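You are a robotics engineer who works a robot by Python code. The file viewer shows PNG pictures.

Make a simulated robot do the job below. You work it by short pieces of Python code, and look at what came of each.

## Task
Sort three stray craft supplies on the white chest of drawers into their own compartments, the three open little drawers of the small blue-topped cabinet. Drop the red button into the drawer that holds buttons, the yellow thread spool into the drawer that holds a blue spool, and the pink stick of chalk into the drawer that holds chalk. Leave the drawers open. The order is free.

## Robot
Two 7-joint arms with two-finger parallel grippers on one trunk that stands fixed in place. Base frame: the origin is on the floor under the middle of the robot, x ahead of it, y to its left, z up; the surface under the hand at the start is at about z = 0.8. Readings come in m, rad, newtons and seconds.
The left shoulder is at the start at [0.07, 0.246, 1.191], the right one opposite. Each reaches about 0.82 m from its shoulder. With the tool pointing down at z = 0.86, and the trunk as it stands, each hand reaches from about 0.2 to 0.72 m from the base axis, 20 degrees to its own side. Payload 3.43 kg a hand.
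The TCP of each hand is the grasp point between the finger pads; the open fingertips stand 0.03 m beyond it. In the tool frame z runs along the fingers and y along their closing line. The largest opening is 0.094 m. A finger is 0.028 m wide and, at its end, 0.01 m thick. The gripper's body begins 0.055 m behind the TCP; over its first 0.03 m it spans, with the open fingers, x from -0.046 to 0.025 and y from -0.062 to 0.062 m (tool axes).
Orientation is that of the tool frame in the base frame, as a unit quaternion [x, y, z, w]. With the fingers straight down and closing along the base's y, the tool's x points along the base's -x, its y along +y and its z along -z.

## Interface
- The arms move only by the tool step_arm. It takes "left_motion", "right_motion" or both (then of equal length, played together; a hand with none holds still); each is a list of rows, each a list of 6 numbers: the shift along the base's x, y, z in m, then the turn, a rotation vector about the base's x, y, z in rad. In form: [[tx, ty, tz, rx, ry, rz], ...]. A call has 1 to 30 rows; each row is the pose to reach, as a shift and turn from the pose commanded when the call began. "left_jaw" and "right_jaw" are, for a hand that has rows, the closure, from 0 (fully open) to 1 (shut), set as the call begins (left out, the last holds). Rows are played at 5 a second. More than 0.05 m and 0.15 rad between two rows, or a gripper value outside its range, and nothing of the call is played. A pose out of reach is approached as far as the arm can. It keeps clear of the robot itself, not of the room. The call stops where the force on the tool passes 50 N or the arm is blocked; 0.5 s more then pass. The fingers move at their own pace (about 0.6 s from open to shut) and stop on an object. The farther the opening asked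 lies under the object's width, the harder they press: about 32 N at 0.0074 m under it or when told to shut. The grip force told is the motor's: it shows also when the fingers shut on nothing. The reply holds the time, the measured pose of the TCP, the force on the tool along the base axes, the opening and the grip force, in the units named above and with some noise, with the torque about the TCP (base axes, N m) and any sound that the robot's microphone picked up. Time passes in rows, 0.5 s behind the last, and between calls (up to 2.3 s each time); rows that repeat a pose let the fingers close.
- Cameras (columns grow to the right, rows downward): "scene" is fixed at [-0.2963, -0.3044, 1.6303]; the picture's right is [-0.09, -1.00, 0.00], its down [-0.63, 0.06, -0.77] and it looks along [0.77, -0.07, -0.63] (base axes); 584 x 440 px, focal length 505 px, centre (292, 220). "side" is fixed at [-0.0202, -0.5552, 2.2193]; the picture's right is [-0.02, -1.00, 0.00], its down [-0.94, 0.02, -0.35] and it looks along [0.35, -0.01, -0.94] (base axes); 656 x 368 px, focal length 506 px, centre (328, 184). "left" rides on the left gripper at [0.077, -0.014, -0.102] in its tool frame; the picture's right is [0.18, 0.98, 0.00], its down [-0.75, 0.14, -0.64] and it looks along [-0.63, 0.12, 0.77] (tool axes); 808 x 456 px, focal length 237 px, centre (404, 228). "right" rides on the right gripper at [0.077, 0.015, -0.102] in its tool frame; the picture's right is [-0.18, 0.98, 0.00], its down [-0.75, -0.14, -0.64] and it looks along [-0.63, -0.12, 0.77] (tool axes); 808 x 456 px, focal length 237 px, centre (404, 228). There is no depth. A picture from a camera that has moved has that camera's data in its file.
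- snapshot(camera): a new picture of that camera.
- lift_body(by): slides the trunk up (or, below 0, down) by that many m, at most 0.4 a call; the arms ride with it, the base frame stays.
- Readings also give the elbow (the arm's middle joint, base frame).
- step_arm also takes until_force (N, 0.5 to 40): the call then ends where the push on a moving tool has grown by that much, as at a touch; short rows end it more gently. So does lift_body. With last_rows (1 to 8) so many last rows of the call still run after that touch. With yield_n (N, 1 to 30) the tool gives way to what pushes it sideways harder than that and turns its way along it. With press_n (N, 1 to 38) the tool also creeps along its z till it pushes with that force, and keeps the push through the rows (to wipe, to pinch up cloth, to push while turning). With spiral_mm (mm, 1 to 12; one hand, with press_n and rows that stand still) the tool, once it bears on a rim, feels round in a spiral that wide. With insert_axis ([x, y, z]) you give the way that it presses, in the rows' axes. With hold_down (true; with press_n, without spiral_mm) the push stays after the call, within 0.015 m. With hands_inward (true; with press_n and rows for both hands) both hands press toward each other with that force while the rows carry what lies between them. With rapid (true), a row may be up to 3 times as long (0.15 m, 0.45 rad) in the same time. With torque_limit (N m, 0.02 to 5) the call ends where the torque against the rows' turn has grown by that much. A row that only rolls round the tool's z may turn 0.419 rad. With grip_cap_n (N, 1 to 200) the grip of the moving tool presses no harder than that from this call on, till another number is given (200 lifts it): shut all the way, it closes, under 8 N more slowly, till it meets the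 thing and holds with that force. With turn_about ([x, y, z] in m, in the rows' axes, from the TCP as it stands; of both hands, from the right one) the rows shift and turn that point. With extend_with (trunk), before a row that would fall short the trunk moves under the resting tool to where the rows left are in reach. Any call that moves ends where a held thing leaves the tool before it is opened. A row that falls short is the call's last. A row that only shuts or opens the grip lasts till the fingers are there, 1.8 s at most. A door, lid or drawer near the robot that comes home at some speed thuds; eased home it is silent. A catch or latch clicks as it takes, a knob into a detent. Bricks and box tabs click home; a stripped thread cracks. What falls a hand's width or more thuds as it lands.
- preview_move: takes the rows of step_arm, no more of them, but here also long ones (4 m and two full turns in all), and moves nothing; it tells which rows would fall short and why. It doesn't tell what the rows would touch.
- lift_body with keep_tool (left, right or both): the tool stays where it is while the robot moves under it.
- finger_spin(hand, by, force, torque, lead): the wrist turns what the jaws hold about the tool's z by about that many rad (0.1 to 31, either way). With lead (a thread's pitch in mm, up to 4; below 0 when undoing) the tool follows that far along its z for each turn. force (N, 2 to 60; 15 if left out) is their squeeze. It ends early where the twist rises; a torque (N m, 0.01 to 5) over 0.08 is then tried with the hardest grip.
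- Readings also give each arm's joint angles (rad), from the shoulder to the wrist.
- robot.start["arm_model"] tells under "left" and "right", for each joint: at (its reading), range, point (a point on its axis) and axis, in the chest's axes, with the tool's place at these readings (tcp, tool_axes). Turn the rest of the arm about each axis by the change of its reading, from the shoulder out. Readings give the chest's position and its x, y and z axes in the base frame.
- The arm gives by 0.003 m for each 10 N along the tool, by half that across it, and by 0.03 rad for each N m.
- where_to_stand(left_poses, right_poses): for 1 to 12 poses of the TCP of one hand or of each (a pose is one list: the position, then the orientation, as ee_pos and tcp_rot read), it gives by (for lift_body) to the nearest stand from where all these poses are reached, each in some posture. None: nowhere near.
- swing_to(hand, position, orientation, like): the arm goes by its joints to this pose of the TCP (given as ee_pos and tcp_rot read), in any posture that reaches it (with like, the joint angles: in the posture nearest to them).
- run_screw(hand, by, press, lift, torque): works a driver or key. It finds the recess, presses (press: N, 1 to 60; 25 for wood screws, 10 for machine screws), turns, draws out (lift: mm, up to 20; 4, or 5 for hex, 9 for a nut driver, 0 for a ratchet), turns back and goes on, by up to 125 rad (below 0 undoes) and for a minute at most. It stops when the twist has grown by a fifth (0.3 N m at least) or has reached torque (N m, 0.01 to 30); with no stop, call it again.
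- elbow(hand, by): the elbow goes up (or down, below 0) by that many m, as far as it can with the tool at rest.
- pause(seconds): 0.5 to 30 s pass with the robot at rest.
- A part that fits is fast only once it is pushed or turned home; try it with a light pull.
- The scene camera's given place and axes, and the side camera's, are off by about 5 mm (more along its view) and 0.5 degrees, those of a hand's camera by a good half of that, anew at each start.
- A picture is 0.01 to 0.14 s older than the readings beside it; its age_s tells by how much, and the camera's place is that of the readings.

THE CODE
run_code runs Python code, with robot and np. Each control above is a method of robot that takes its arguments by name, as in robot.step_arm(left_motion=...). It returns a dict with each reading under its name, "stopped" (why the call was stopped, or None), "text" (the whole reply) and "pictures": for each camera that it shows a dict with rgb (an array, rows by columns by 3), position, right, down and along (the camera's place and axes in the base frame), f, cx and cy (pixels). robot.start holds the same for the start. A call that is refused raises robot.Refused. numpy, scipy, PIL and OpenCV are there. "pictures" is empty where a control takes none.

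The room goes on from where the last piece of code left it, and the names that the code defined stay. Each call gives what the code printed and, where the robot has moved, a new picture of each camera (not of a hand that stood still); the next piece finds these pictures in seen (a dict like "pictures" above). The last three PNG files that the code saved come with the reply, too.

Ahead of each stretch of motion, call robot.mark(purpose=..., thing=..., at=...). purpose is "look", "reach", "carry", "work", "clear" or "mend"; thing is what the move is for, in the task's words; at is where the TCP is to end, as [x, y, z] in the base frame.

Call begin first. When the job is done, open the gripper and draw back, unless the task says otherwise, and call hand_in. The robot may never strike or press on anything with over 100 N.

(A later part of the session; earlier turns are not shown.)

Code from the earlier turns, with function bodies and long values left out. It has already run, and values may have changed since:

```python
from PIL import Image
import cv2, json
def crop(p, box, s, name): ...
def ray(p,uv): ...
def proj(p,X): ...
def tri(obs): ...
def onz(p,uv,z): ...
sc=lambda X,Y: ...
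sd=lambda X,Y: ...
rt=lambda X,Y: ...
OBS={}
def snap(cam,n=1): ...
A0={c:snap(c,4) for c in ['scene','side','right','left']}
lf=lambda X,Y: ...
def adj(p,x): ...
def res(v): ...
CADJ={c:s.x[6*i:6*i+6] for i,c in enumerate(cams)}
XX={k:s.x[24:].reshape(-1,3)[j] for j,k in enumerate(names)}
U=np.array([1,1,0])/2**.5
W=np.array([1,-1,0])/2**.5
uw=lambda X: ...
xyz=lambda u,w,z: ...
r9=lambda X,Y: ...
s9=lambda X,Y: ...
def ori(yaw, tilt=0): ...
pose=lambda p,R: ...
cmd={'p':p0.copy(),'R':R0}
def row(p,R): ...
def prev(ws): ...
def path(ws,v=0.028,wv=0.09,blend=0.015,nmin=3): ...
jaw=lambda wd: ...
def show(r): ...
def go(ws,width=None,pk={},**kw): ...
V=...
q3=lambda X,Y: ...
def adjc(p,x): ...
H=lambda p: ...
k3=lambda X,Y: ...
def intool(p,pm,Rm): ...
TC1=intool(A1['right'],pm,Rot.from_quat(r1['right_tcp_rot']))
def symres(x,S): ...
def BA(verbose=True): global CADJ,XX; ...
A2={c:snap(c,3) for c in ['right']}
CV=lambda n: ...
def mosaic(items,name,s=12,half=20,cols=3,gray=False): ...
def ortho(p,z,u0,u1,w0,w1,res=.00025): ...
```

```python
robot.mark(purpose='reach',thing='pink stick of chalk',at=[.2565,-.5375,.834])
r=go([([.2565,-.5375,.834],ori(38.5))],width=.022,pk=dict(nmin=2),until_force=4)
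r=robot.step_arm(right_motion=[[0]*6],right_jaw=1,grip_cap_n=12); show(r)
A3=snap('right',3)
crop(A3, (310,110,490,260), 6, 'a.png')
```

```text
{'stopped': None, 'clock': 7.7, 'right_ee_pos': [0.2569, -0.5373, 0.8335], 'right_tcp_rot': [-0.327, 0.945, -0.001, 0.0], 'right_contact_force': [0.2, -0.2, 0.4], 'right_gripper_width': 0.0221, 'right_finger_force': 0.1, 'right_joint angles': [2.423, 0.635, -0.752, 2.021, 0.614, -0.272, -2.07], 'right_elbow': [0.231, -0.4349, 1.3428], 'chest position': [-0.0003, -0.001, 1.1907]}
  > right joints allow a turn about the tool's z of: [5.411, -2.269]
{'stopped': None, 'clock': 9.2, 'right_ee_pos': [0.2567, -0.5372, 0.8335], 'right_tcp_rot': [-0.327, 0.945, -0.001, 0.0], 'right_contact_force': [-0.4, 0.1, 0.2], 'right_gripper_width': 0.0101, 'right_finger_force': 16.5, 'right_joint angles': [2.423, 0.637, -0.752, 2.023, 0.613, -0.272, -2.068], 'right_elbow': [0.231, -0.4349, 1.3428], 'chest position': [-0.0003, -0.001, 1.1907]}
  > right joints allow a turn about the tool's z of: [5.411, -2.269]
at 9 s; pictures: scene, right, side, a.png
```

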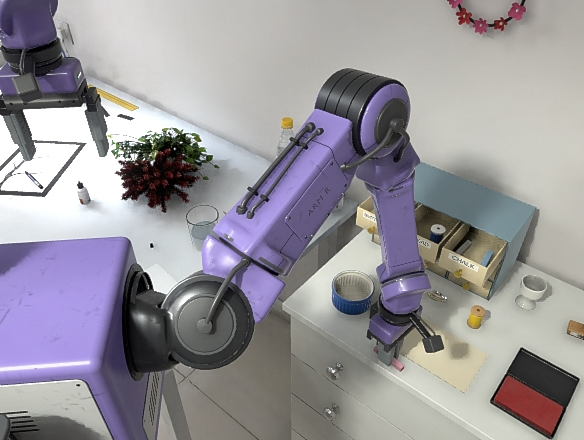

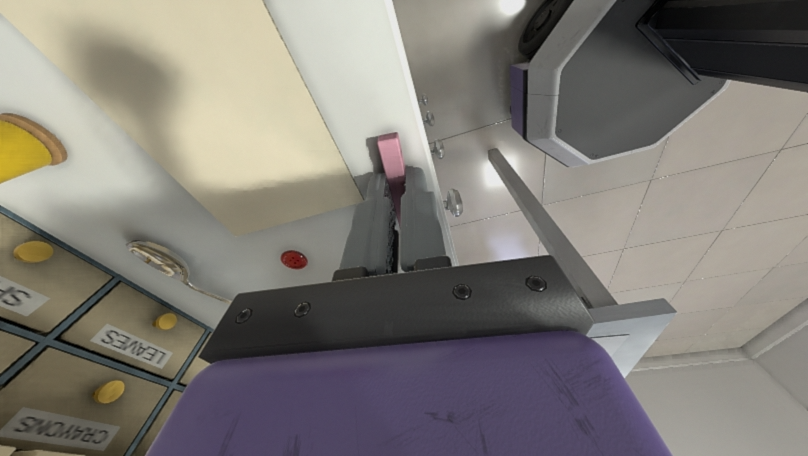

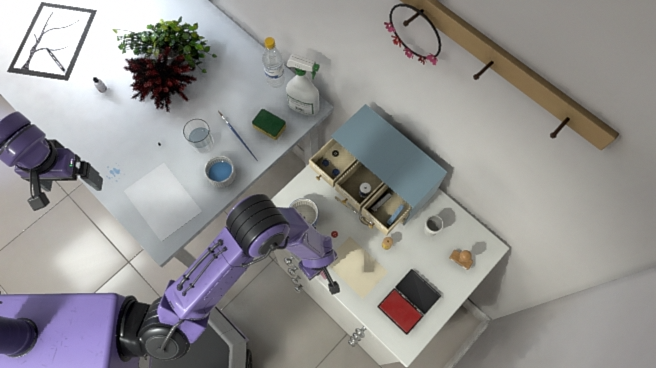

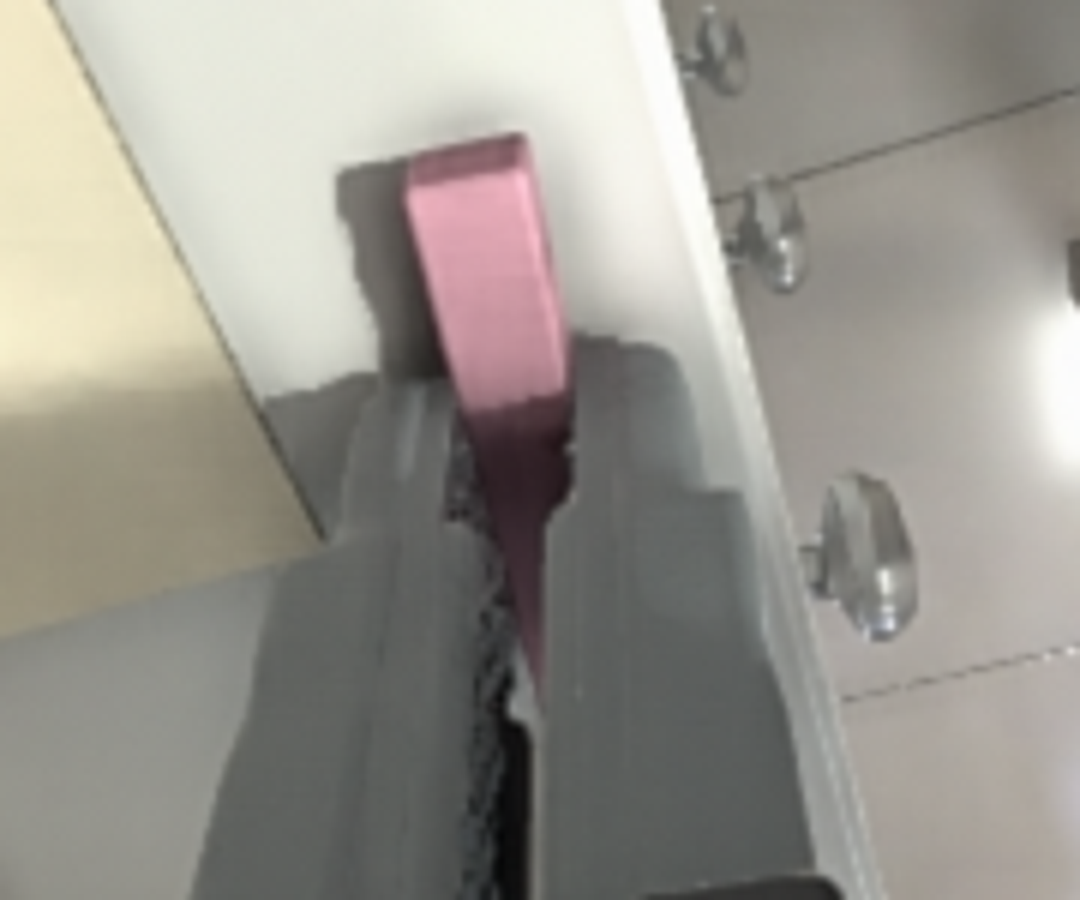

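```python
robot.mark(purpose='carry',thing='pink stick of chalk',at=xyz(-.2355,.783,.965).tolist())
r=go([(cmd['p']+[0,0,.03],ori(38.5)),(xyz(-.215,.64,1.03),ori(-10)),(xyz(-.2355,.783,1.025),ori(-45))],pk=dict(v=.03,wv=.12,blend=.02))
A4={c:snap(c,3) for c in ['right','scene','side']}
crop(A4['right'], (200,0,620,300), 3, 'a.png')
crop(A4['scene'], (400,160,560,310), 7, 'b.png')
```

```text
{'stopped': None, 'clock': 12.7, 'right_ee_pos': [0.388, -0.72, 1.0248], 'right_tcp_rot': [0.383, 0.924, 0.001, -0.002], 'right_contact_force': [-0.1, -0.2, 0.2], 'right_gripper_width': 0.0101, 'right_finger_force': 16.6, 'right_joint angles': [2.183, 0.56, -1.005, 1.044, 1.011, -1.431, -0.051], 'right_elbow': [0.2666, -0.4211, 1.3141], 'chest position': [-0.0002, -0.0013, 1.1905]}
  > right joints allow a turn about the tool's z of: [3.142, -3.84]
at 13 s; pictures: scene, right, side, a.png, b.png
```

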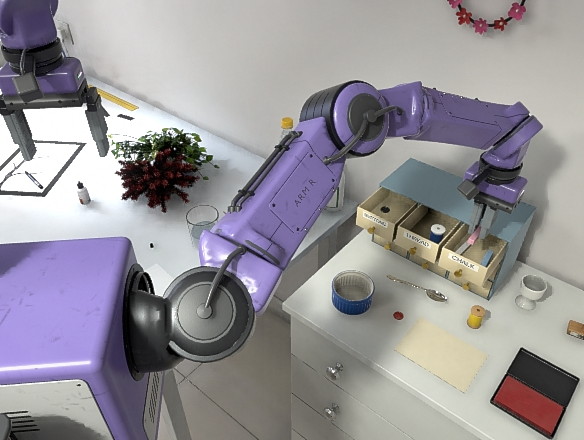

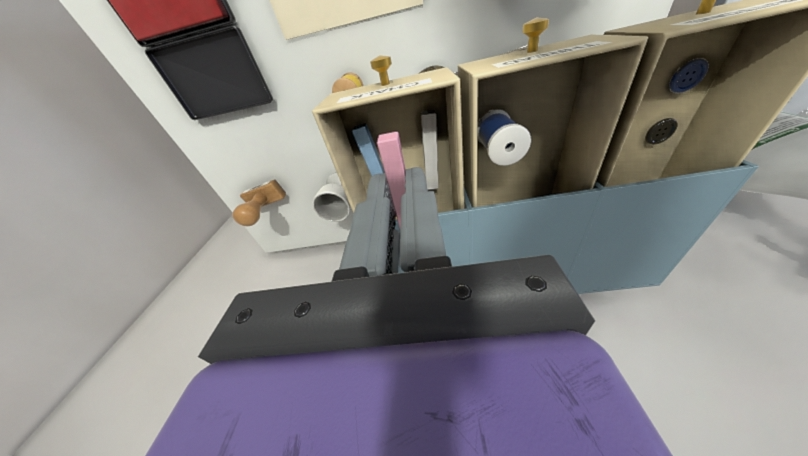

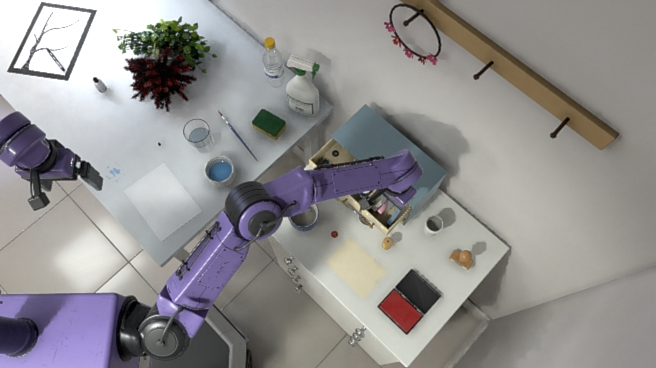

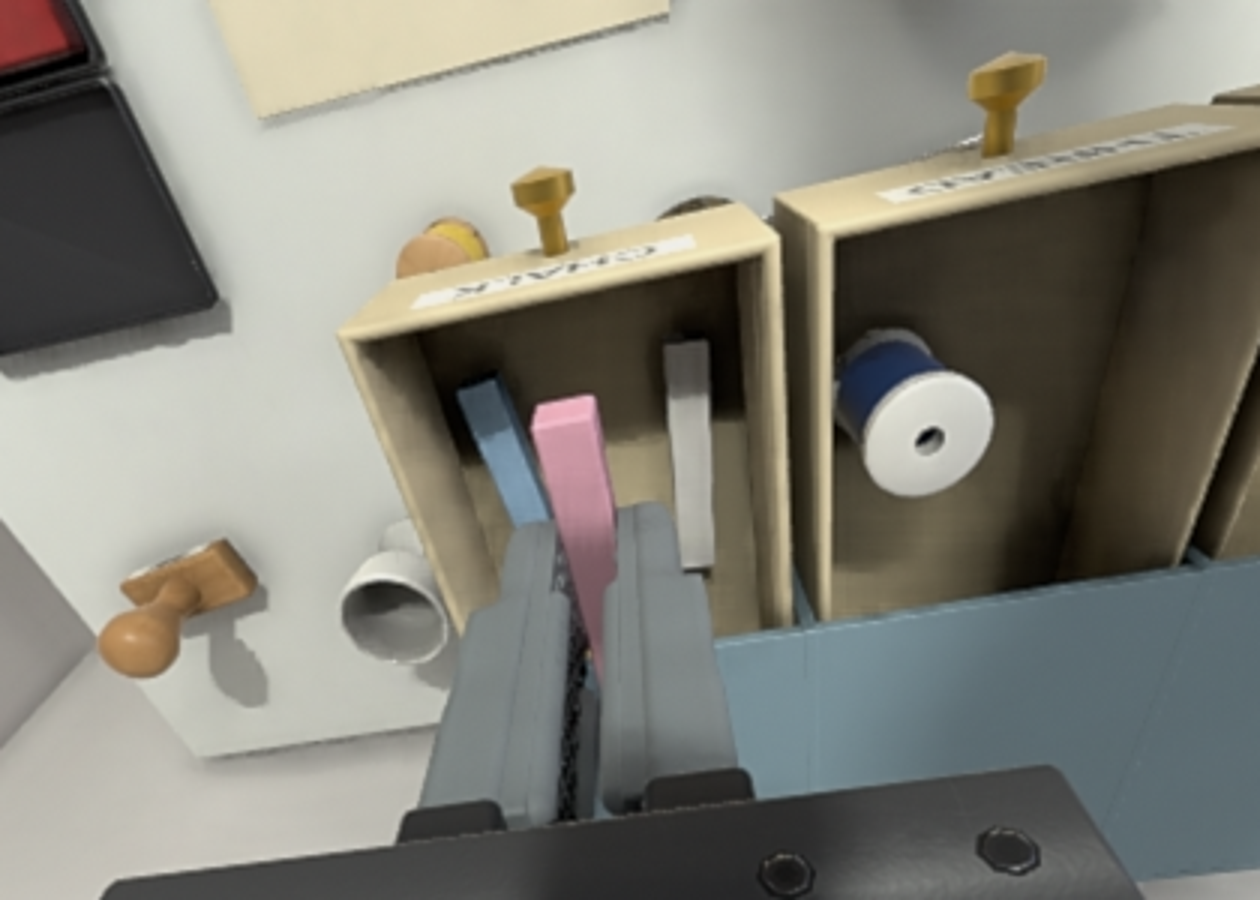

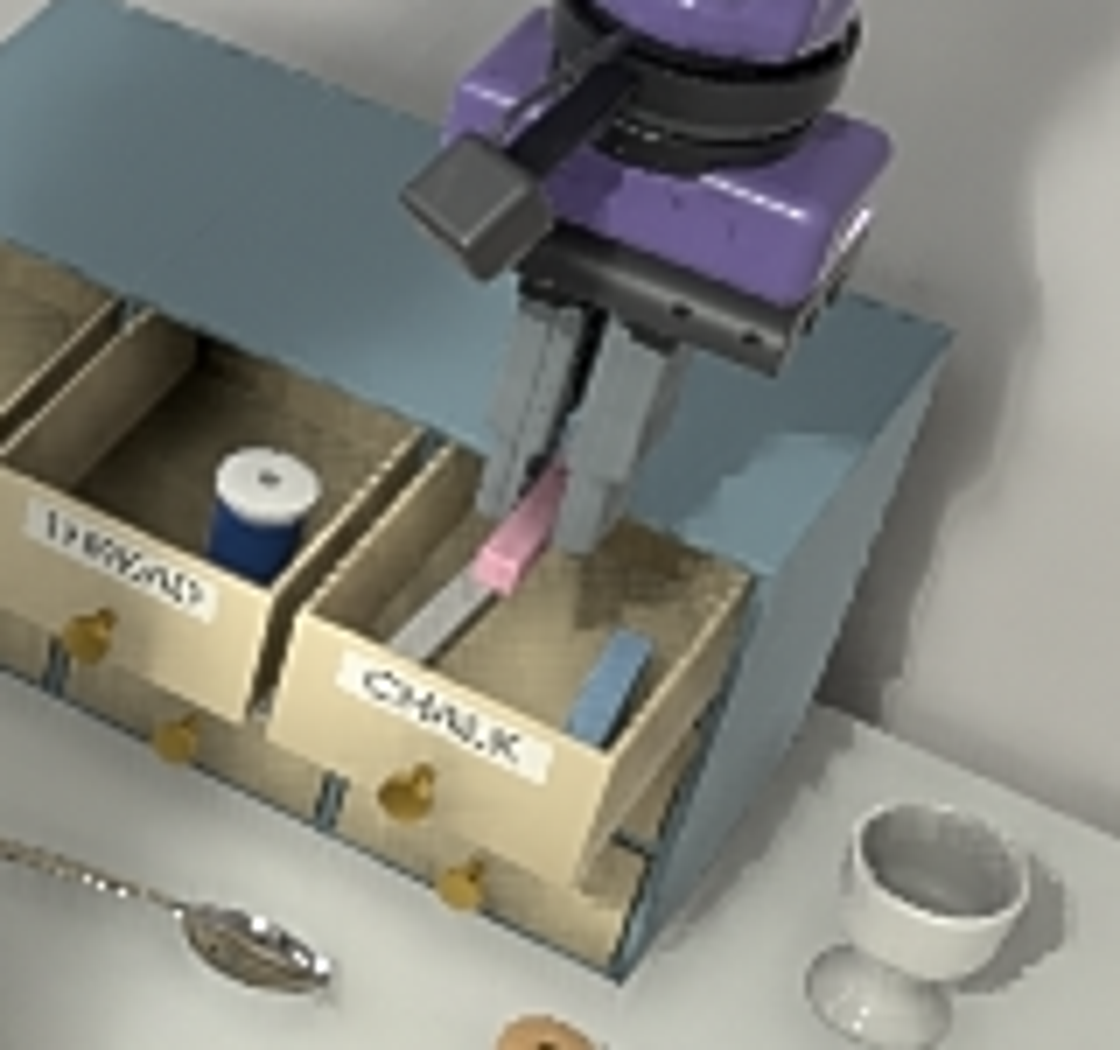

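```python
V['r4']=('right',A4['right'])
OBS['chFR']['r4']=q3(339,333); OBS['chFL']['r4']=q3(779,236); OBS['thFR']['r4']=q3(818,226); OBS['thFL']['r4']=(647.5,37.5); OBS['btFR']['r4']=(663,34)
OBS['bluespool_top']['r4']=q3(930,441); OBS['paperD']['r4']=q3(259,118); OBS['paperA']['r4']=q3(668,14)
OBS['cabFL']['r4']=(757,166); OBS['cabBL']['r4']=(659,285.5); OBS['blackbtn']['r4']=(662,131)
OBS['white_back']={'scene':sc(746,457),'side':sd(718,567),'right':rt(397,870),'r4':q3(698,567)}
OBS['chBotL']={'r1':(428/3,70+750/3),'r4':q3(741,202)}
OBS['thBotR']={'r1':(462/3,70+768/3),'r4':q3(775,194)}
OBS['chFL']['r1']=(176/3,70+1038/3); OBS['thFR']['r1']=(226/3,70+1048/3)
BA()
h=CV('r4'); zr=XX['chFR'][2]; zt=XX['cabFL'][2]; zk=XX['white_back'][2]
print('inner front',uw(onz(h,q3(358,341),zr)),uw(onz(h,q3(762,255),zr)))
print('cab edge',uw(onz(h,q3(720,638),zr)),uw(onz(h,q3(720,646),zt)),uw(onz(h,q3(1180,570),zt)))
print('white',[uw(onz(h,q3(*q),zk)) for q in [(665,345),(708,341),(683,568),(713,565)]])
print('blue',[uw(onz(h,q3(*q),zk)) for q in [(458,392),(495,380),(513,524),(545,515)]])
c=adjc(TC1,CADJ['right'])
print('held',[np.round(onz(c,q3(*q),.023),4) for q in [(532,424),(596,410)]])
```

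```text
[[ 0.0001  0.0027  0.0017 -0.0064  0.0014  0.0014]
 [-0.0011  0.0038 -0.0017  0.0034  0.003  -0.0025]
 [ 0.0023  0.0014 -0.0015 -0.0072 -0.0034  0.0061]
 [-0.     -0.0002  0.0015 -0.0002  0.0006  0.0008]] 0.7420396189541396
[[ 0.0228  0.0404 -0.0672]
 [ 0.0227  0.0222 -0.0672]
 [ 0.0228  0.0481 -0.0592]
 [ 0.0133  0.0147 -0.0033]
 [ 0.0136  0.0102  0.0244]] [-0.  -0.2  0.   0.2 -0.  -0.1  0.   0.1  0.   0.3 -0.  -0.3 -0.7 -0.1
  0.1  0.5  0.1  0.1 -0.6 -0.4 -1.3  0.8 -0.2 -0.   0.3 -0.5 -0.3  0. ]
button [ 0.3569 -0.5862  0.807 ] [-0.1621  0.6669  0.807 ] [0.0009 0.0005 0.0025]
spool_top [ 0.3227 -0.7324  0.8495] [-0.2896  0.7461  0.8495] [0.0009 0.001  0.0026]
bluespool_top [ 0.4392 -0.6664  0.969 ] [-0.1606  0.7818  0.969 ] [0.0012 0.0005 0.0029]
paperA [ 0.3504 -0.6301  0.8069] [-0.1978  0.6933  0.8069] [0.0007 0.0004 0.0025]
paperB [ 0.2767 -0.5562  0.8071] [-0.1977  0.589   0.8071] [0.0009 0.0006 0.0026]
paperC [ 0.172  -0.6589  0.8071] [-0.3443  0.5875  0.8071] [0.0007 0.0008 0.0026]
paperD [ 0.2462 -0.7326  0.8068] [-0.344   0.6921  0.8068] [0.0006 0.0005 0.0026]
cabFL [ 0.5877 -0.5794  0.9757] [0.0059 0.8253 0.9757] [0.0011 0.0007 0.0024]
cabFR [ 0.3792 -0.7859  0.9757] [-0.2875  0.8239  0.9757] [0.0008 0.001  0.0025]
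cabBL [ 0.686  -0.6775  0.9759] [0.006  0.9641 0.9759] [0.0015 0.0009 0.0025]
cabBR [ 0.4761 -0.8849  0.9759] [-0.2891  0.9624  0.9759] [0.0011 0.0012 0.0025]
blackbtn [ 0.557  -0.5907  0.9284] [-0.0238  0.8115  0.9284] [0.0015 0.0007 0.0027]
chFR [ 0.3199 -0.719   0.9704] [-0.2822  0.7346  0.9704] [0.0004 0.0004 0.0024]
chFL [ 0.3833 -0.6559  0.9704] [-0.1927  0.7348  0.9704] [0.0005 0.0003 0.0023]
thFR [ 0.3881 -0.6507  0.9705] [-0.1857  0.7346  0.9705] [0.0005 0.0003 0.0023]
thFL [ 0.4514 -0.5881  0.9709] [-0.0966  0.735   0.9709] [0.0006 0.0005 0.0023]
btFR [ 0.4575 -0.5823  0.9698] [-0.0882  0.7353  0.9698] [0.0007 0.0005 0.0023]
btFL [ 0.5212 -0.52    0.9706] [0.0008 0.7362 0.9706] [0.001  0.0009 0.0024]
spoonend [ 0.4714 -0.5899  0.8069] [-0.0838  0.7504  0.8069] [0.0011 0.0007 0.0026]
ck1 [ 0.2335 -0.5643  0.8141] [-0.2339  0.5641  0.8141] [0.0006 0.0004 0.0027]
ck2 [ 0.2845 -0.5237  0.814 ] [-0.1691  0.5715  0.814 ] [0.001  0.0007 0.0027]
ck3 [ 0.2267 -0.5559  0.814 ] [-0.2328  0.5534  0.814 ] [0.0006 0.0004 0.0027]
white_back [ 0.4304 -0.7351  0.9368] [-0.2154  0.8241  0.9368] [0.0016 0.0015 0.0039]
chBotL [ 0.3826 -0.656   0.9225] [-0.1934  0.7344  0.9225] [0.0006 0.0004 0.0024]
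thBotR [ 0.3881 -0.6505  0.9227] [-0.1856  0.7344  0.9227] [0.0006 0.0004 0.0024]
inner front [-0.279   0.7367  0.9704] [-0.1963  0.7373  0.9704]
cab edge [-0.213   0.8273  0.9704] [-0.2135  0.826   0.9757] [-0.0993  0.8244  0.9757]
white [array([-0.2163,  0.7588,  0.9368]), array([-0.2056,  0.76  ,  0.9368]), array([-0.2201,  0.8238,  0.9368]), array([-0.2109,  0.8246,  0.9368])]
blue [array([-0.2711,  0.7598,  0.9368]), array([-0.2607,  0.7587,  0.9368]), array([-0.2676,  0.7992,  0.9368]), array([-0.2576,  0.7982,  0.9368])]
held [array([ 0.0338, -0.0082,  0.023 ]), array([0.0341, 0.0035, 0.023 ])]
at 13 s; pictures: none, as the robot has not moved
```

```python
T=xyz(-.238,.783,.961)
robot.mark(purpose='carry',thing='pink stick of chalk',at=T.tolist())
r=go([(xyz(-.2375,.783,1.0),ori(-45)),(T,ori(-45))],pk=dict(v=.012),until_force=3)
A5={c:snap(c,3) for c in ['right']}
crop(A5['right'], (200,0,620,300), 3, 'a.png')
```

```text
{'stopped': None, 'clock': 15.9, 'right_ee_pos': [0.386, -0.7219, 0.9616], 'right_tcp_rot': [0.382, 0.924, 0.0, 0.0], 'right_contact_force': [-0.4, 0.2, -0.1], 'right_gripper_width': 0.0101, 'right_finger_force': 16.7, 'right_joint angles': [2.049, 0.604, -0.934, 1.035, 1.042, -1.312, -0.124], 'right_elbow': [0.2759, -0.4295, 1.279], 'chest position': [-0.0002, -0.0013, 1.1903]}
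  > right joints allow a turn about the tool's z of: [3.142, -3.665]
at 16 s; pictures: scene, right, side, a.png
```

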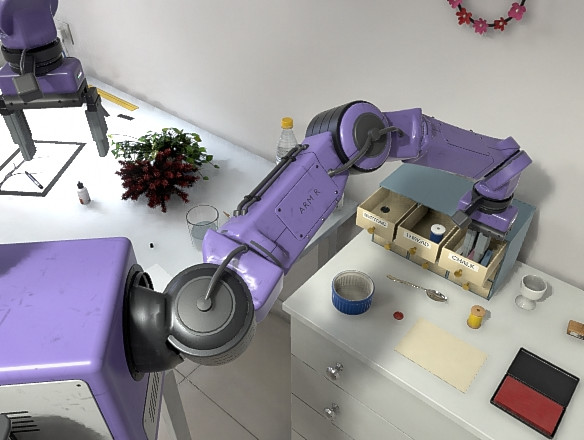

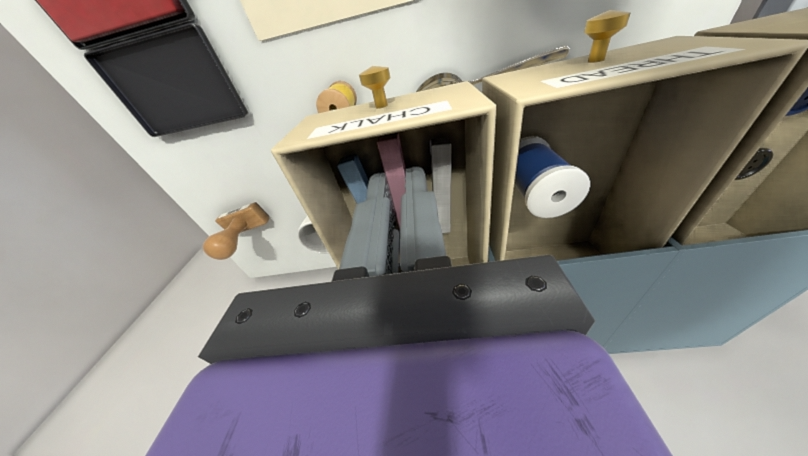

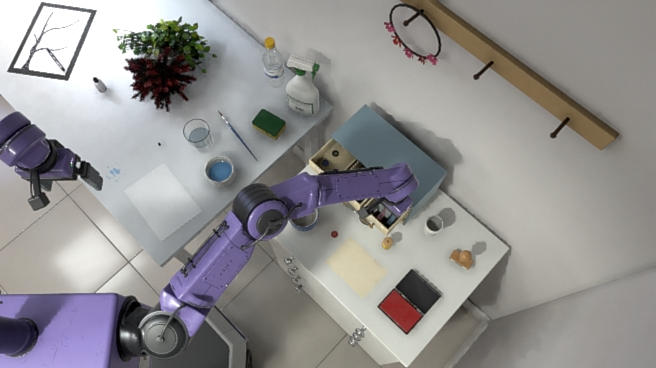

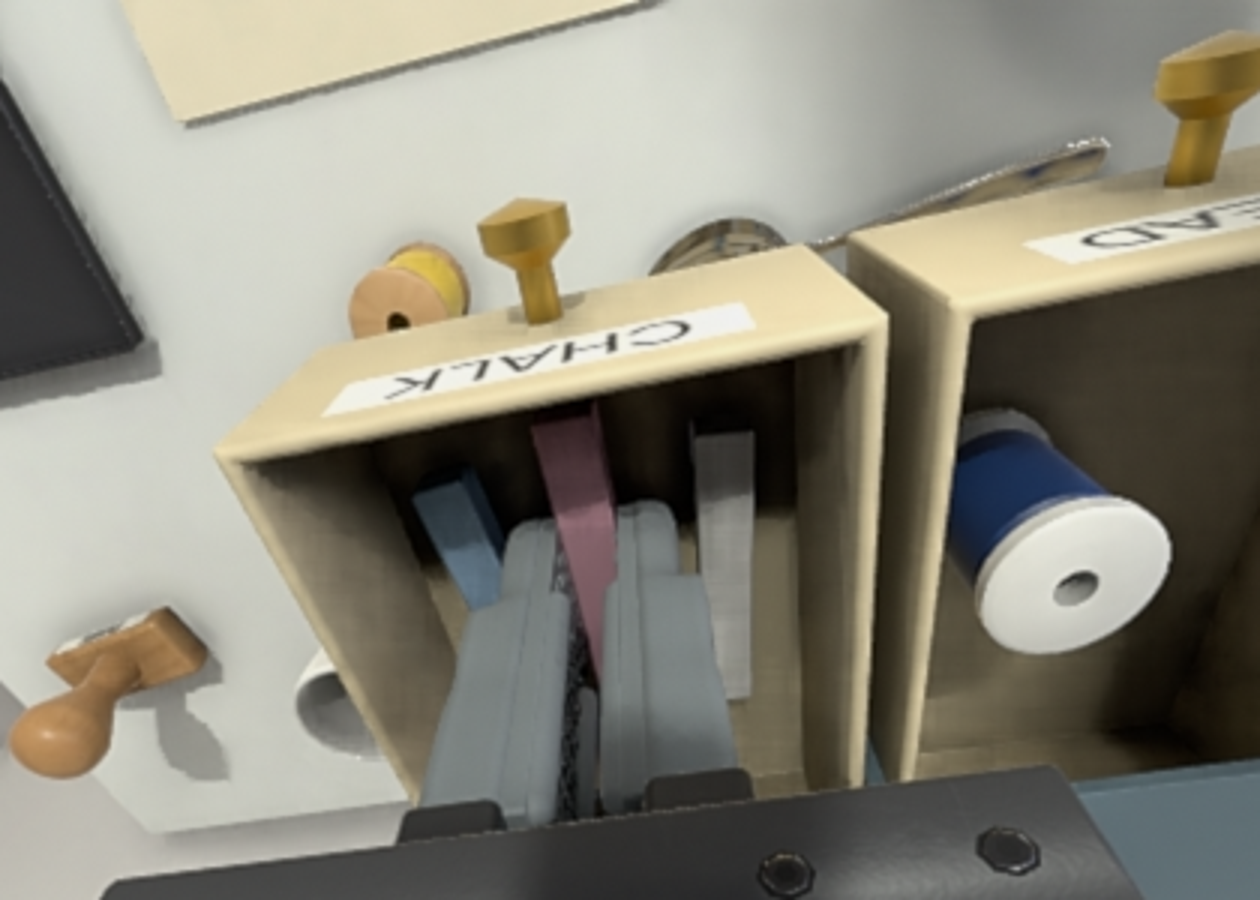

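```python
V['r5']=('right',A5['right'])
OBS['chFR']['r5']=q3(215,452); OBS['chFL']['r5']=q3(888,314); OBS['thFR']['r5']=q3(948,298); OBS['chBotL']['r5']=q3(804,244); OBS['thBotR']['r5']=q3(848,234)
OBS['bluespool_top']['r5']=q3(1077,588); OBS['paperD']['r5']=q3(182,123); OBS['spool_top']['r5']=q3(399,322)
OBS['chBotR']={'r4':q3(395,281),'r5':q3(320,349),'right':rt(303,570),'scene':sc(808,683)}
OBS['knobC']={'r1':(115/3,70+690/3),'r4':q3(543,178),'r5':q3(523,214)}
OBS['knobT']={'r4':q3(1008,66),'r5':(609,16),'scene':sc(461,507)}
BA()
# bump of the left hand as seen by the side camera
pl=np.array(robot.start['left_ee_pos']); cS=CV('side')
for q,xx in [((440,316),.046),((385,318),.046),((515,385),.046),((515,385),.025),((545,388),.025),((605,437),.025),((640,470),.025)]:
    o,d=ray(cS,(q[0]/8,100+q[1]/8)); print(q,np.round(o+d*(pl[0]+xx-o[0])/d[0]-pl,4))
crop(A0['side'], (25,125,95,185), 16, 'a.png')
crop(A0['scene'], (0,0,130,170), 7, 'b.png')
```

```text
[[ 0.0013  0.0034  0.0026 -0.0061  0.      0.0003]
 [-0.001   0.0038 -0.0011  0.0033  0.0024 -0.0038]
 [ 0.0017  0.0021 -0.0017 -0.0041 -0.0003  0.0045]
 [ 0.0002 -0.0003  0.0016  0.0005  0.0007  0.0004]] 0.8901226832509954
[[ 0.0234  0.0397 -0.0683]
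 [ 0.0235  0.0217 -0.0684]
 [ 0.0234  0.0473 -0.0603]
 [ 0.0136  0.0144 -0.0043]
 [ 0.0139  0.01    0.0234]] [-0.  -0.2  0.   0.2 -0.  -0.1  0.   0.1  0.   0.1 -0.  -0.1 -0.2 -0.4
  0.2  0.7 -0.  -0.1 -0.2 -0.1 -1.   0.5 -0.2  0.1  0.2 -0.9 -0.1  0.2]
button [ 0.3568 -0.5859  0.8073] [-0.162   0.6666  0.8073] [0.0009 0.0004 0.0027]
spool_top [ 0.3225 -0.7312  0.8506] [-0.289   0.7451  0.8506] [0.0005 0.0005 0.0026]
bluespool_top [ 0.4389 -0.6656  0.9694] [-0.1603  0.781   0.9694] [0.0012 0.0004 0.0028]
paperA [ 0.3499 -0.6297  0.8076] [-0.1978  0.6927  0.8076] [0.0007 0.0003 0.0027]
paperB [ 0.2765 -0.5562  0.8078] [-0.1978  0.5888  0.8078] [0.0009 0.0005 0.0027]
paperC [ 0.1715 -0.6585  0.8078] [-0.3444  0.5869  0.8078] [0.0007 0.0008 0.0028]
paperD [ 0.2464 -0.7322  0.8073] [-0.3435  0.692   0.8073] [0.0005 0.0004 0.0027]
cabFL [ 0.5875 -0.5786  0.976 ] [0.0063 0.8246 0.976 ] [0.0011 0.0007 0.0026]
cabFR [ 0.3793 -0.785   0.976 ] [-0.2869  0.8232  0.976 ] [0.0008 0.001  0.0027]
cabBL [ 0.6855 -0.6764  0.9762] [0.0064 0.963  0.9762] [0.0015 0.0009 0.0026]
cabBR [ 0.4762 -0.8836  0.9761] [-0.2881  0.9616  0.9761] [0.0011 0.0012 0.0027]
blackbtn [ 0.5567 -0.5898  0.9287] [-0.0234  0.8107  0.9287] [0.0015 0.0007 0.0028]
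chFR [ 0.3197 -0.719   0.9704] [-0.2823  0.7345  0.9704] [0.0003 0.0004 0.0025]
chFL [ 0.3831 -0.6553  0.9704] [-0.1925  0.7342  0.9704] [0.0004 0.0003 0.0025]
thFR [ 0.3877 -0.6501  0.9705] [-0.1855  0.7338  0.9705] [0.0005 0.0003 0.0025]
thFL [ 0.4513 -0.5876  0.971 ] [-0.0963  0.7346  0.971 ] [0.0006 0.0005 0.0025]
btFR [ 0.4575 -0.5818  0.9699] [-0.0879  0.7349  0.9699] [0.0007 0.0005 0.0025]
btFL [ 0.5207 -0.5192  0.9707] [0.0011 0.7353 0.9707] [0.001  0.0009 0.0025]
spoonend [ 0.4709 -0.5891  0.807 ] [-0.0836  0.7496  0.807 ] [0.0011 0.0007 0.0027]
ck1 [ 0.2337 -0.5644  0.8143] [-0.2338  0.5644  0.8143] [0.0006 0.0004 0.0029]
ck2 [ 0.2845 -0.5236  0.8143] [-0.169   0.5714  0.8143] [0.0011 0.0007 0.0028]
ck3 [ 0.2269 -0.556   0.8142] [-0.2327  0.5537  0.8142] [0.0005 0.0004 0.0029]
white_back [ 0.4307 -0.7349  0.9364] [-0.2151  0.8242  0.9364] [0.0015 0.0014 0.0038]
chBotL [ 0.3824 -0.6553  0.9228] [-0.193   0.7338  0.9228] [0.0005 0.0003 0.0025]
thBotR [ 0.3878 -0.6499  0.923 ] [-0.1854  0.7337  0.923 ] [0.0005 0.0003 0.0025]
chBotR [ 0.3192 -0.7188  0.9223] [-0.2826  0.734   0.9223] [0.0004 0.0006 0.0029]
knobC [ 0.3405 -0.6765  0.9393] [-0.2376  0.7191  0.9393] [0.0005 0.0003 0.0025]
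knobT [ 0.4076 -0.6082  0.9413] [-0.1419  0.7183  0.9413] [0.0008 0.0006 0.0028]
(440, 316) [ 0.046  -0.0131  0.0899]
(385, 318) [0.046  0.0001 0.0892]
(515, 385) [ 0.046  -0.0122  0.0511]
(515, 385) [ 0.025  -0.0371  0.0956]
(545, 388) [ 0.025  -0.0432  0.0938]
(605, 437) [ 0.025  -0.0442  0.0657]
(640, 470) [ 0.025  -0.0437  0.0459]
at 16 s; pictures: a.png, b.png
```

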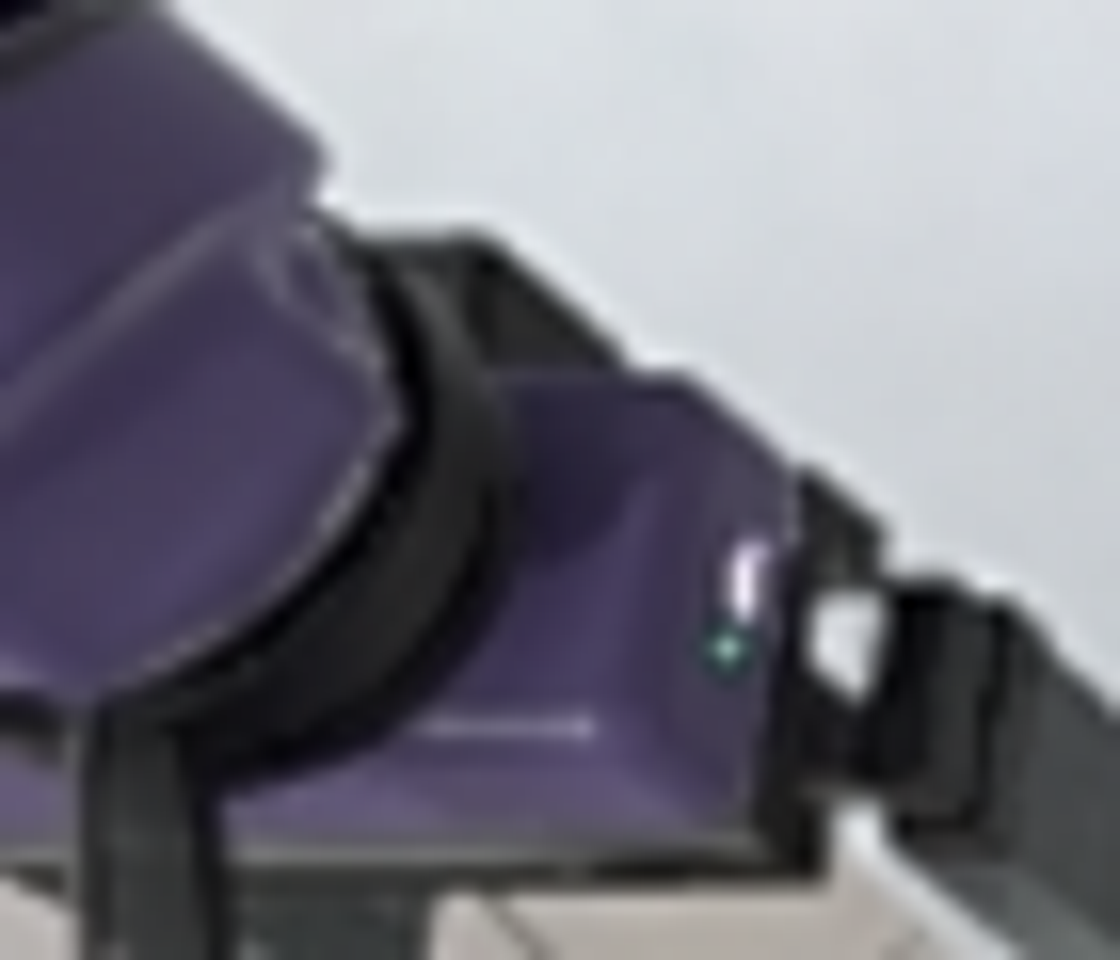

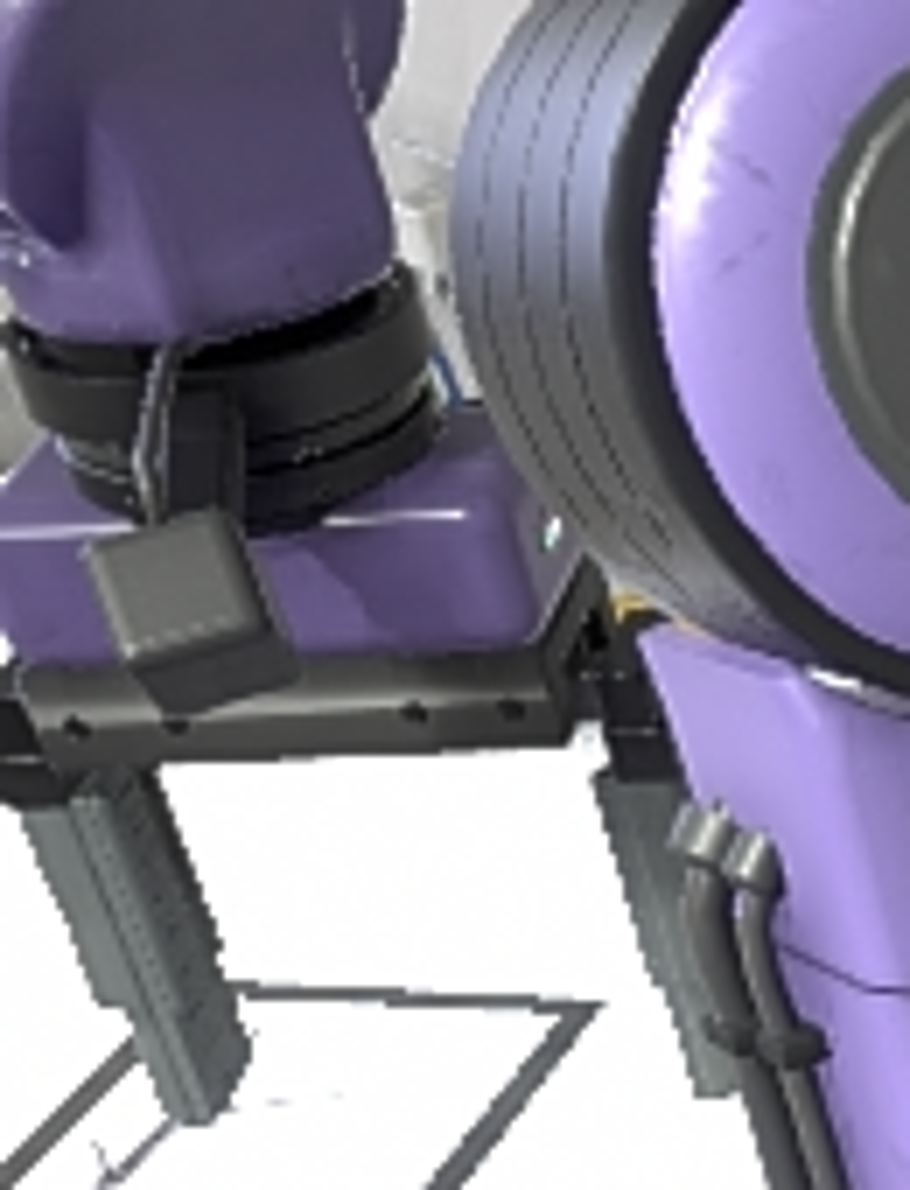

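```python
T=xyz(-.238,.775,1.025)
robot.mark(purpose='clear',thing='pink stick of chalk',at=T.tolist())
r=robot.step_arm(right_motion=[[0]*6],right_jaw=jaw(.0165)); show(r)
r=go([(xyz(-.238,.783,.99),ori(-45)),(T,ori(-45))],pk=dict(v=.03))
A6={c:snap(c,3) for c in ['right','scene']}
crop(A6['right'], (200,0,620,300), 3, 'a.png')
crop(A6['scene'], (400,160,560,310), 7, 'b.png')
```

```text
{'stopped': None, 'clock': 16.4, 'right_ee_pos': [0.3862, -0.7221, 0.9612], 'right_tcp_rot': [0.382, 0.924, 0.0, 0.0], 'right_contact_force': [0.1, 0.6, 0.6], 'right_gripper_width': 0.0162, 'right_finger_force': 0.0, 'right_joint angles': [2.047, 0.606, -0.932, 1.031, 1.042, -1.314, -0.122], 'right_elbow': [0.2808, -0.4289, 1.2749], 'chest position': [-0.0002, -0.0012, 1.1903]}
  > right joints allow a turn about the tool's z of: [3.142, -3.665]
{'stopped': None, 'clock': 17.8, 'right_ee_pos': [0.3801, -0.7161, 1.0241], 'right_tcp_rot': [0.382, 0.924, 0.0, 0.001], 'right_contact_force': [-0.1, 0.1, -0.5], 'right_gripper_width': 0.0162, 'right_finger_force': 0.2, 'right_joint angles': [2.187, 0.525, -1.038, 1.108, 1.047, -1.407, -0.101], 'right_elbow': [0.274, -0.4127, 1.3164], 'chest position': [-0.0001, -0.001, 1.1908]}
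  > right joints allow a turn about the tool's z of: [3.142, -3.665]
at 18 s; pictures: scene, right, side, a.png, b.png
```

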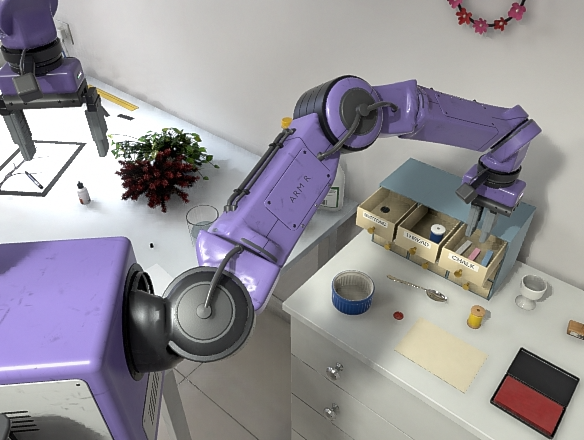

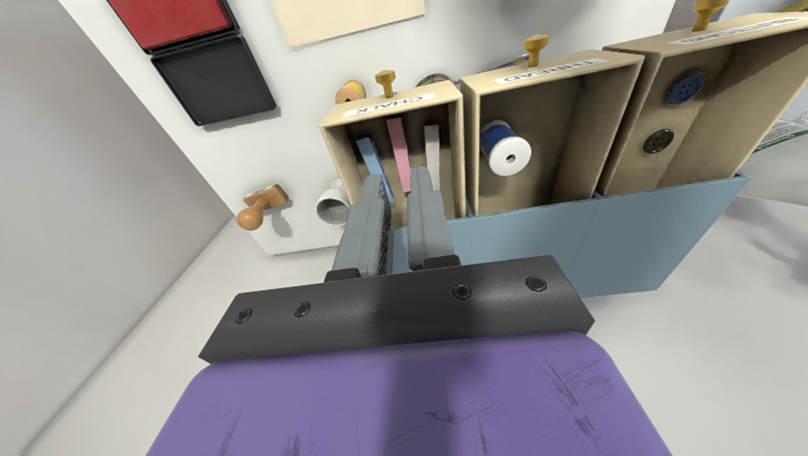

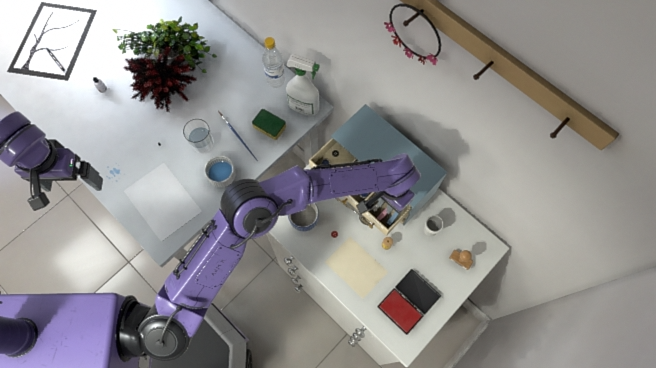

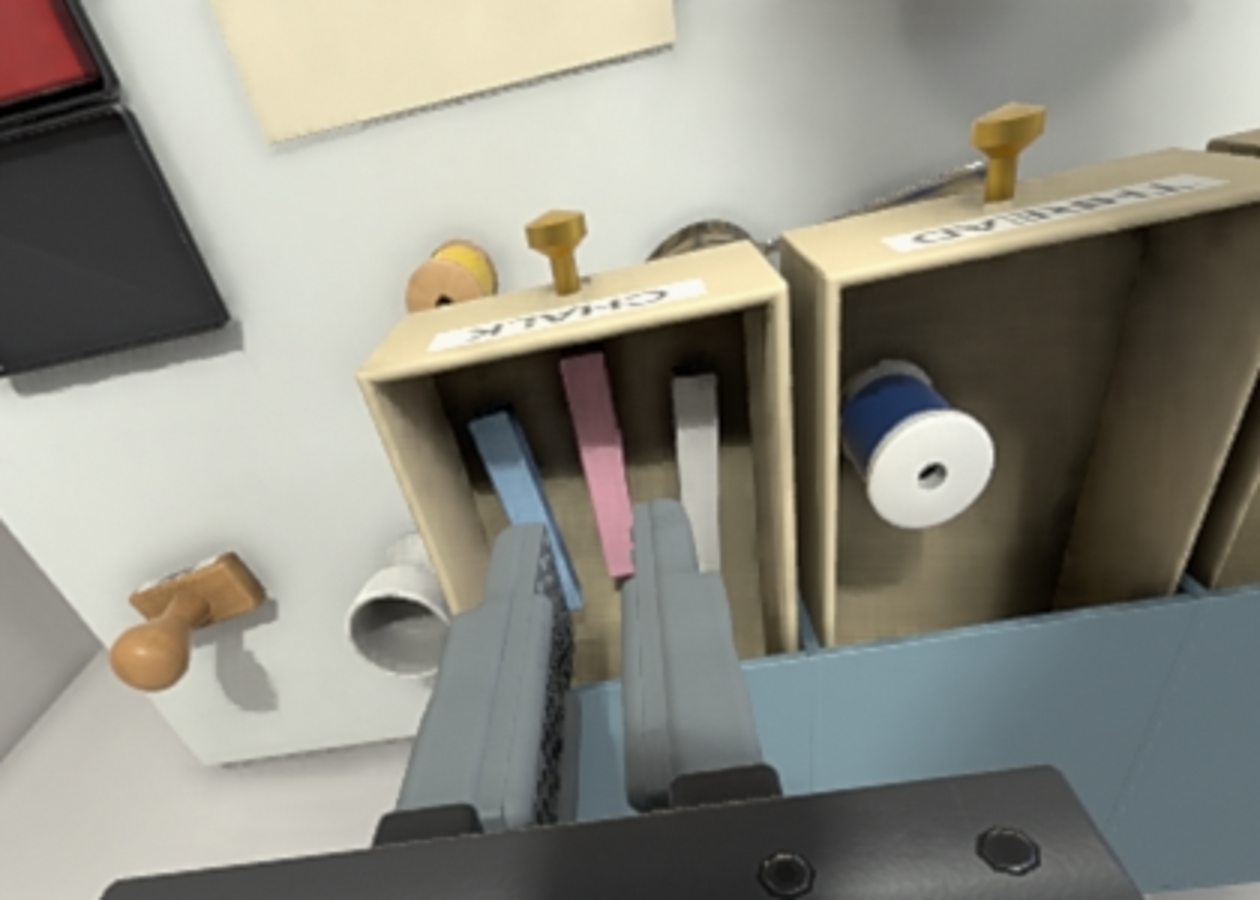

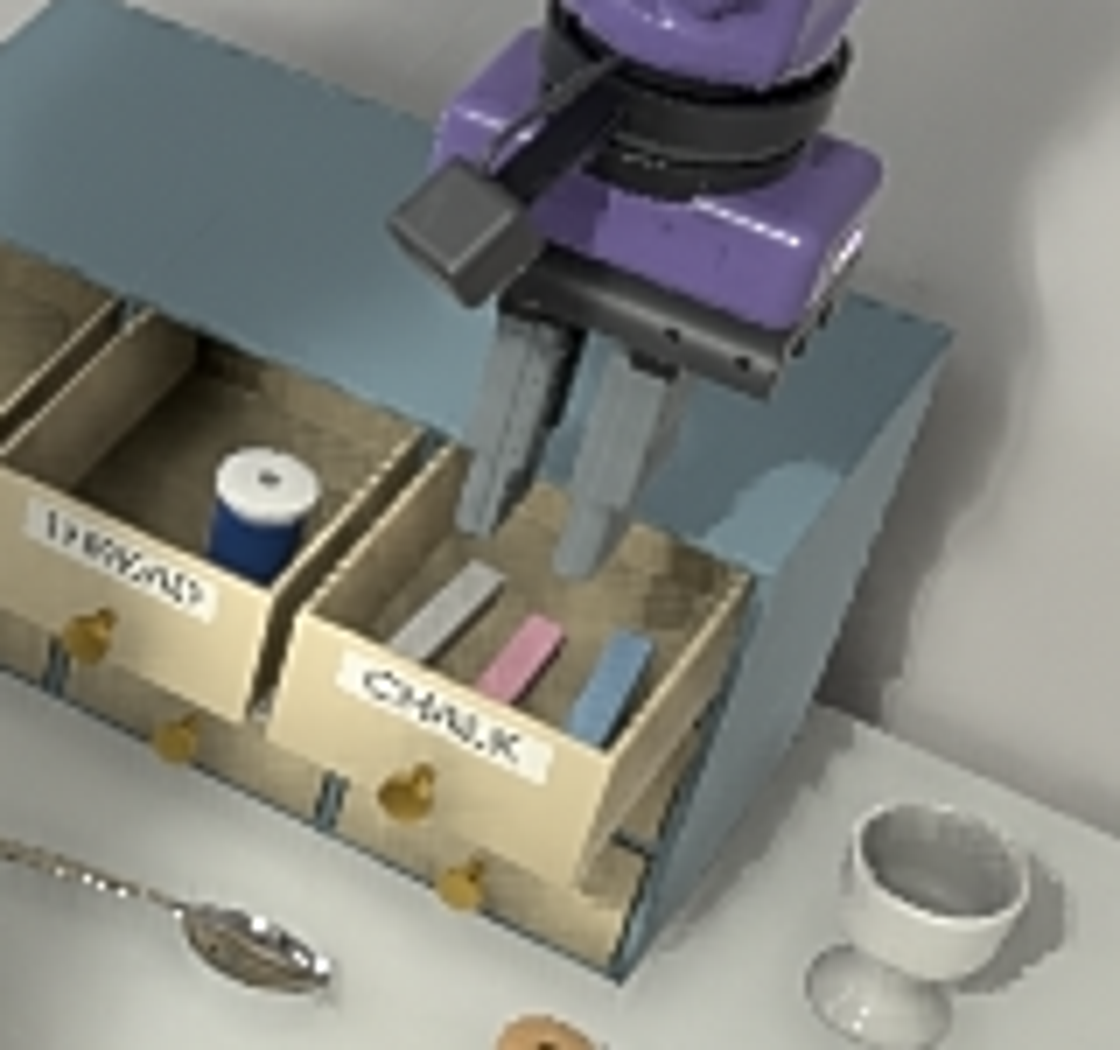

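```python
Xr,e=tri([(CV('scene'),sc(167,680)),(CV('side'),sd(200,678)),(CV('right'),rt(945,632))]); rr=np.linalg.norm(onz(CV('right'),rt(843,632),Xr[2])-Xr)
print('ramekin',uw(Xr),rr,e)
print('button dia',np.linalg.norm(onz(CV('right'),r9(819,811),.805)-onz(CV('right'),r9(900,811),.805)))
assert Xr@U-rr>-.123
robot.mark(purpose='reach',thing='red button',at=xyz(-.162,.665,.832).tolist())
r=go([(xyz(-.19,.65,1.03),ori(-45)),(xyz(-.168,.645,.94),ori(-45)),(xyz(-.163,.657,.865),ori(-45))],width=.034,pk=dict(v=.03,blend=.018))
A7={c:snap(c,3) for c in ['right','scene','side']}
crop(A7['right'], (200,0,620,300), 3, 'a.png')
```

```text
ramekin [-0.0636  0.6383  0.8527] 0.04362821242123159 [[-0.3, -0.0], [-0.2, 0.4], [-0.4, 0.6]]
button dia 0.02022660156073824
{'stopped': None, 'clock': 20.8, 'right_ee_pos': [0.3494, -0.5802, 0.864], 'right_tcp_rot': [0.382, 0.924, 0.0, 0.0], 'right_contact_force': [0.0, -0.8, -0.7], 'right_gripper_width': 0.0338, 'right_finger_force': 0.2, 'right_joint angles': [2.087, 0.323, -0.794, 1.709, 1.159, -0.789, -0.527], 'right_elbow': [0.3138, -0.3589, 1.3037], 'chest position': [-0.0002, -0.0011, 1.1903]}
  > right joints allow a turn about the tool's z of: [3.491, -3.84]
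at 21 s; pictures: scene, right, side, a.png
```

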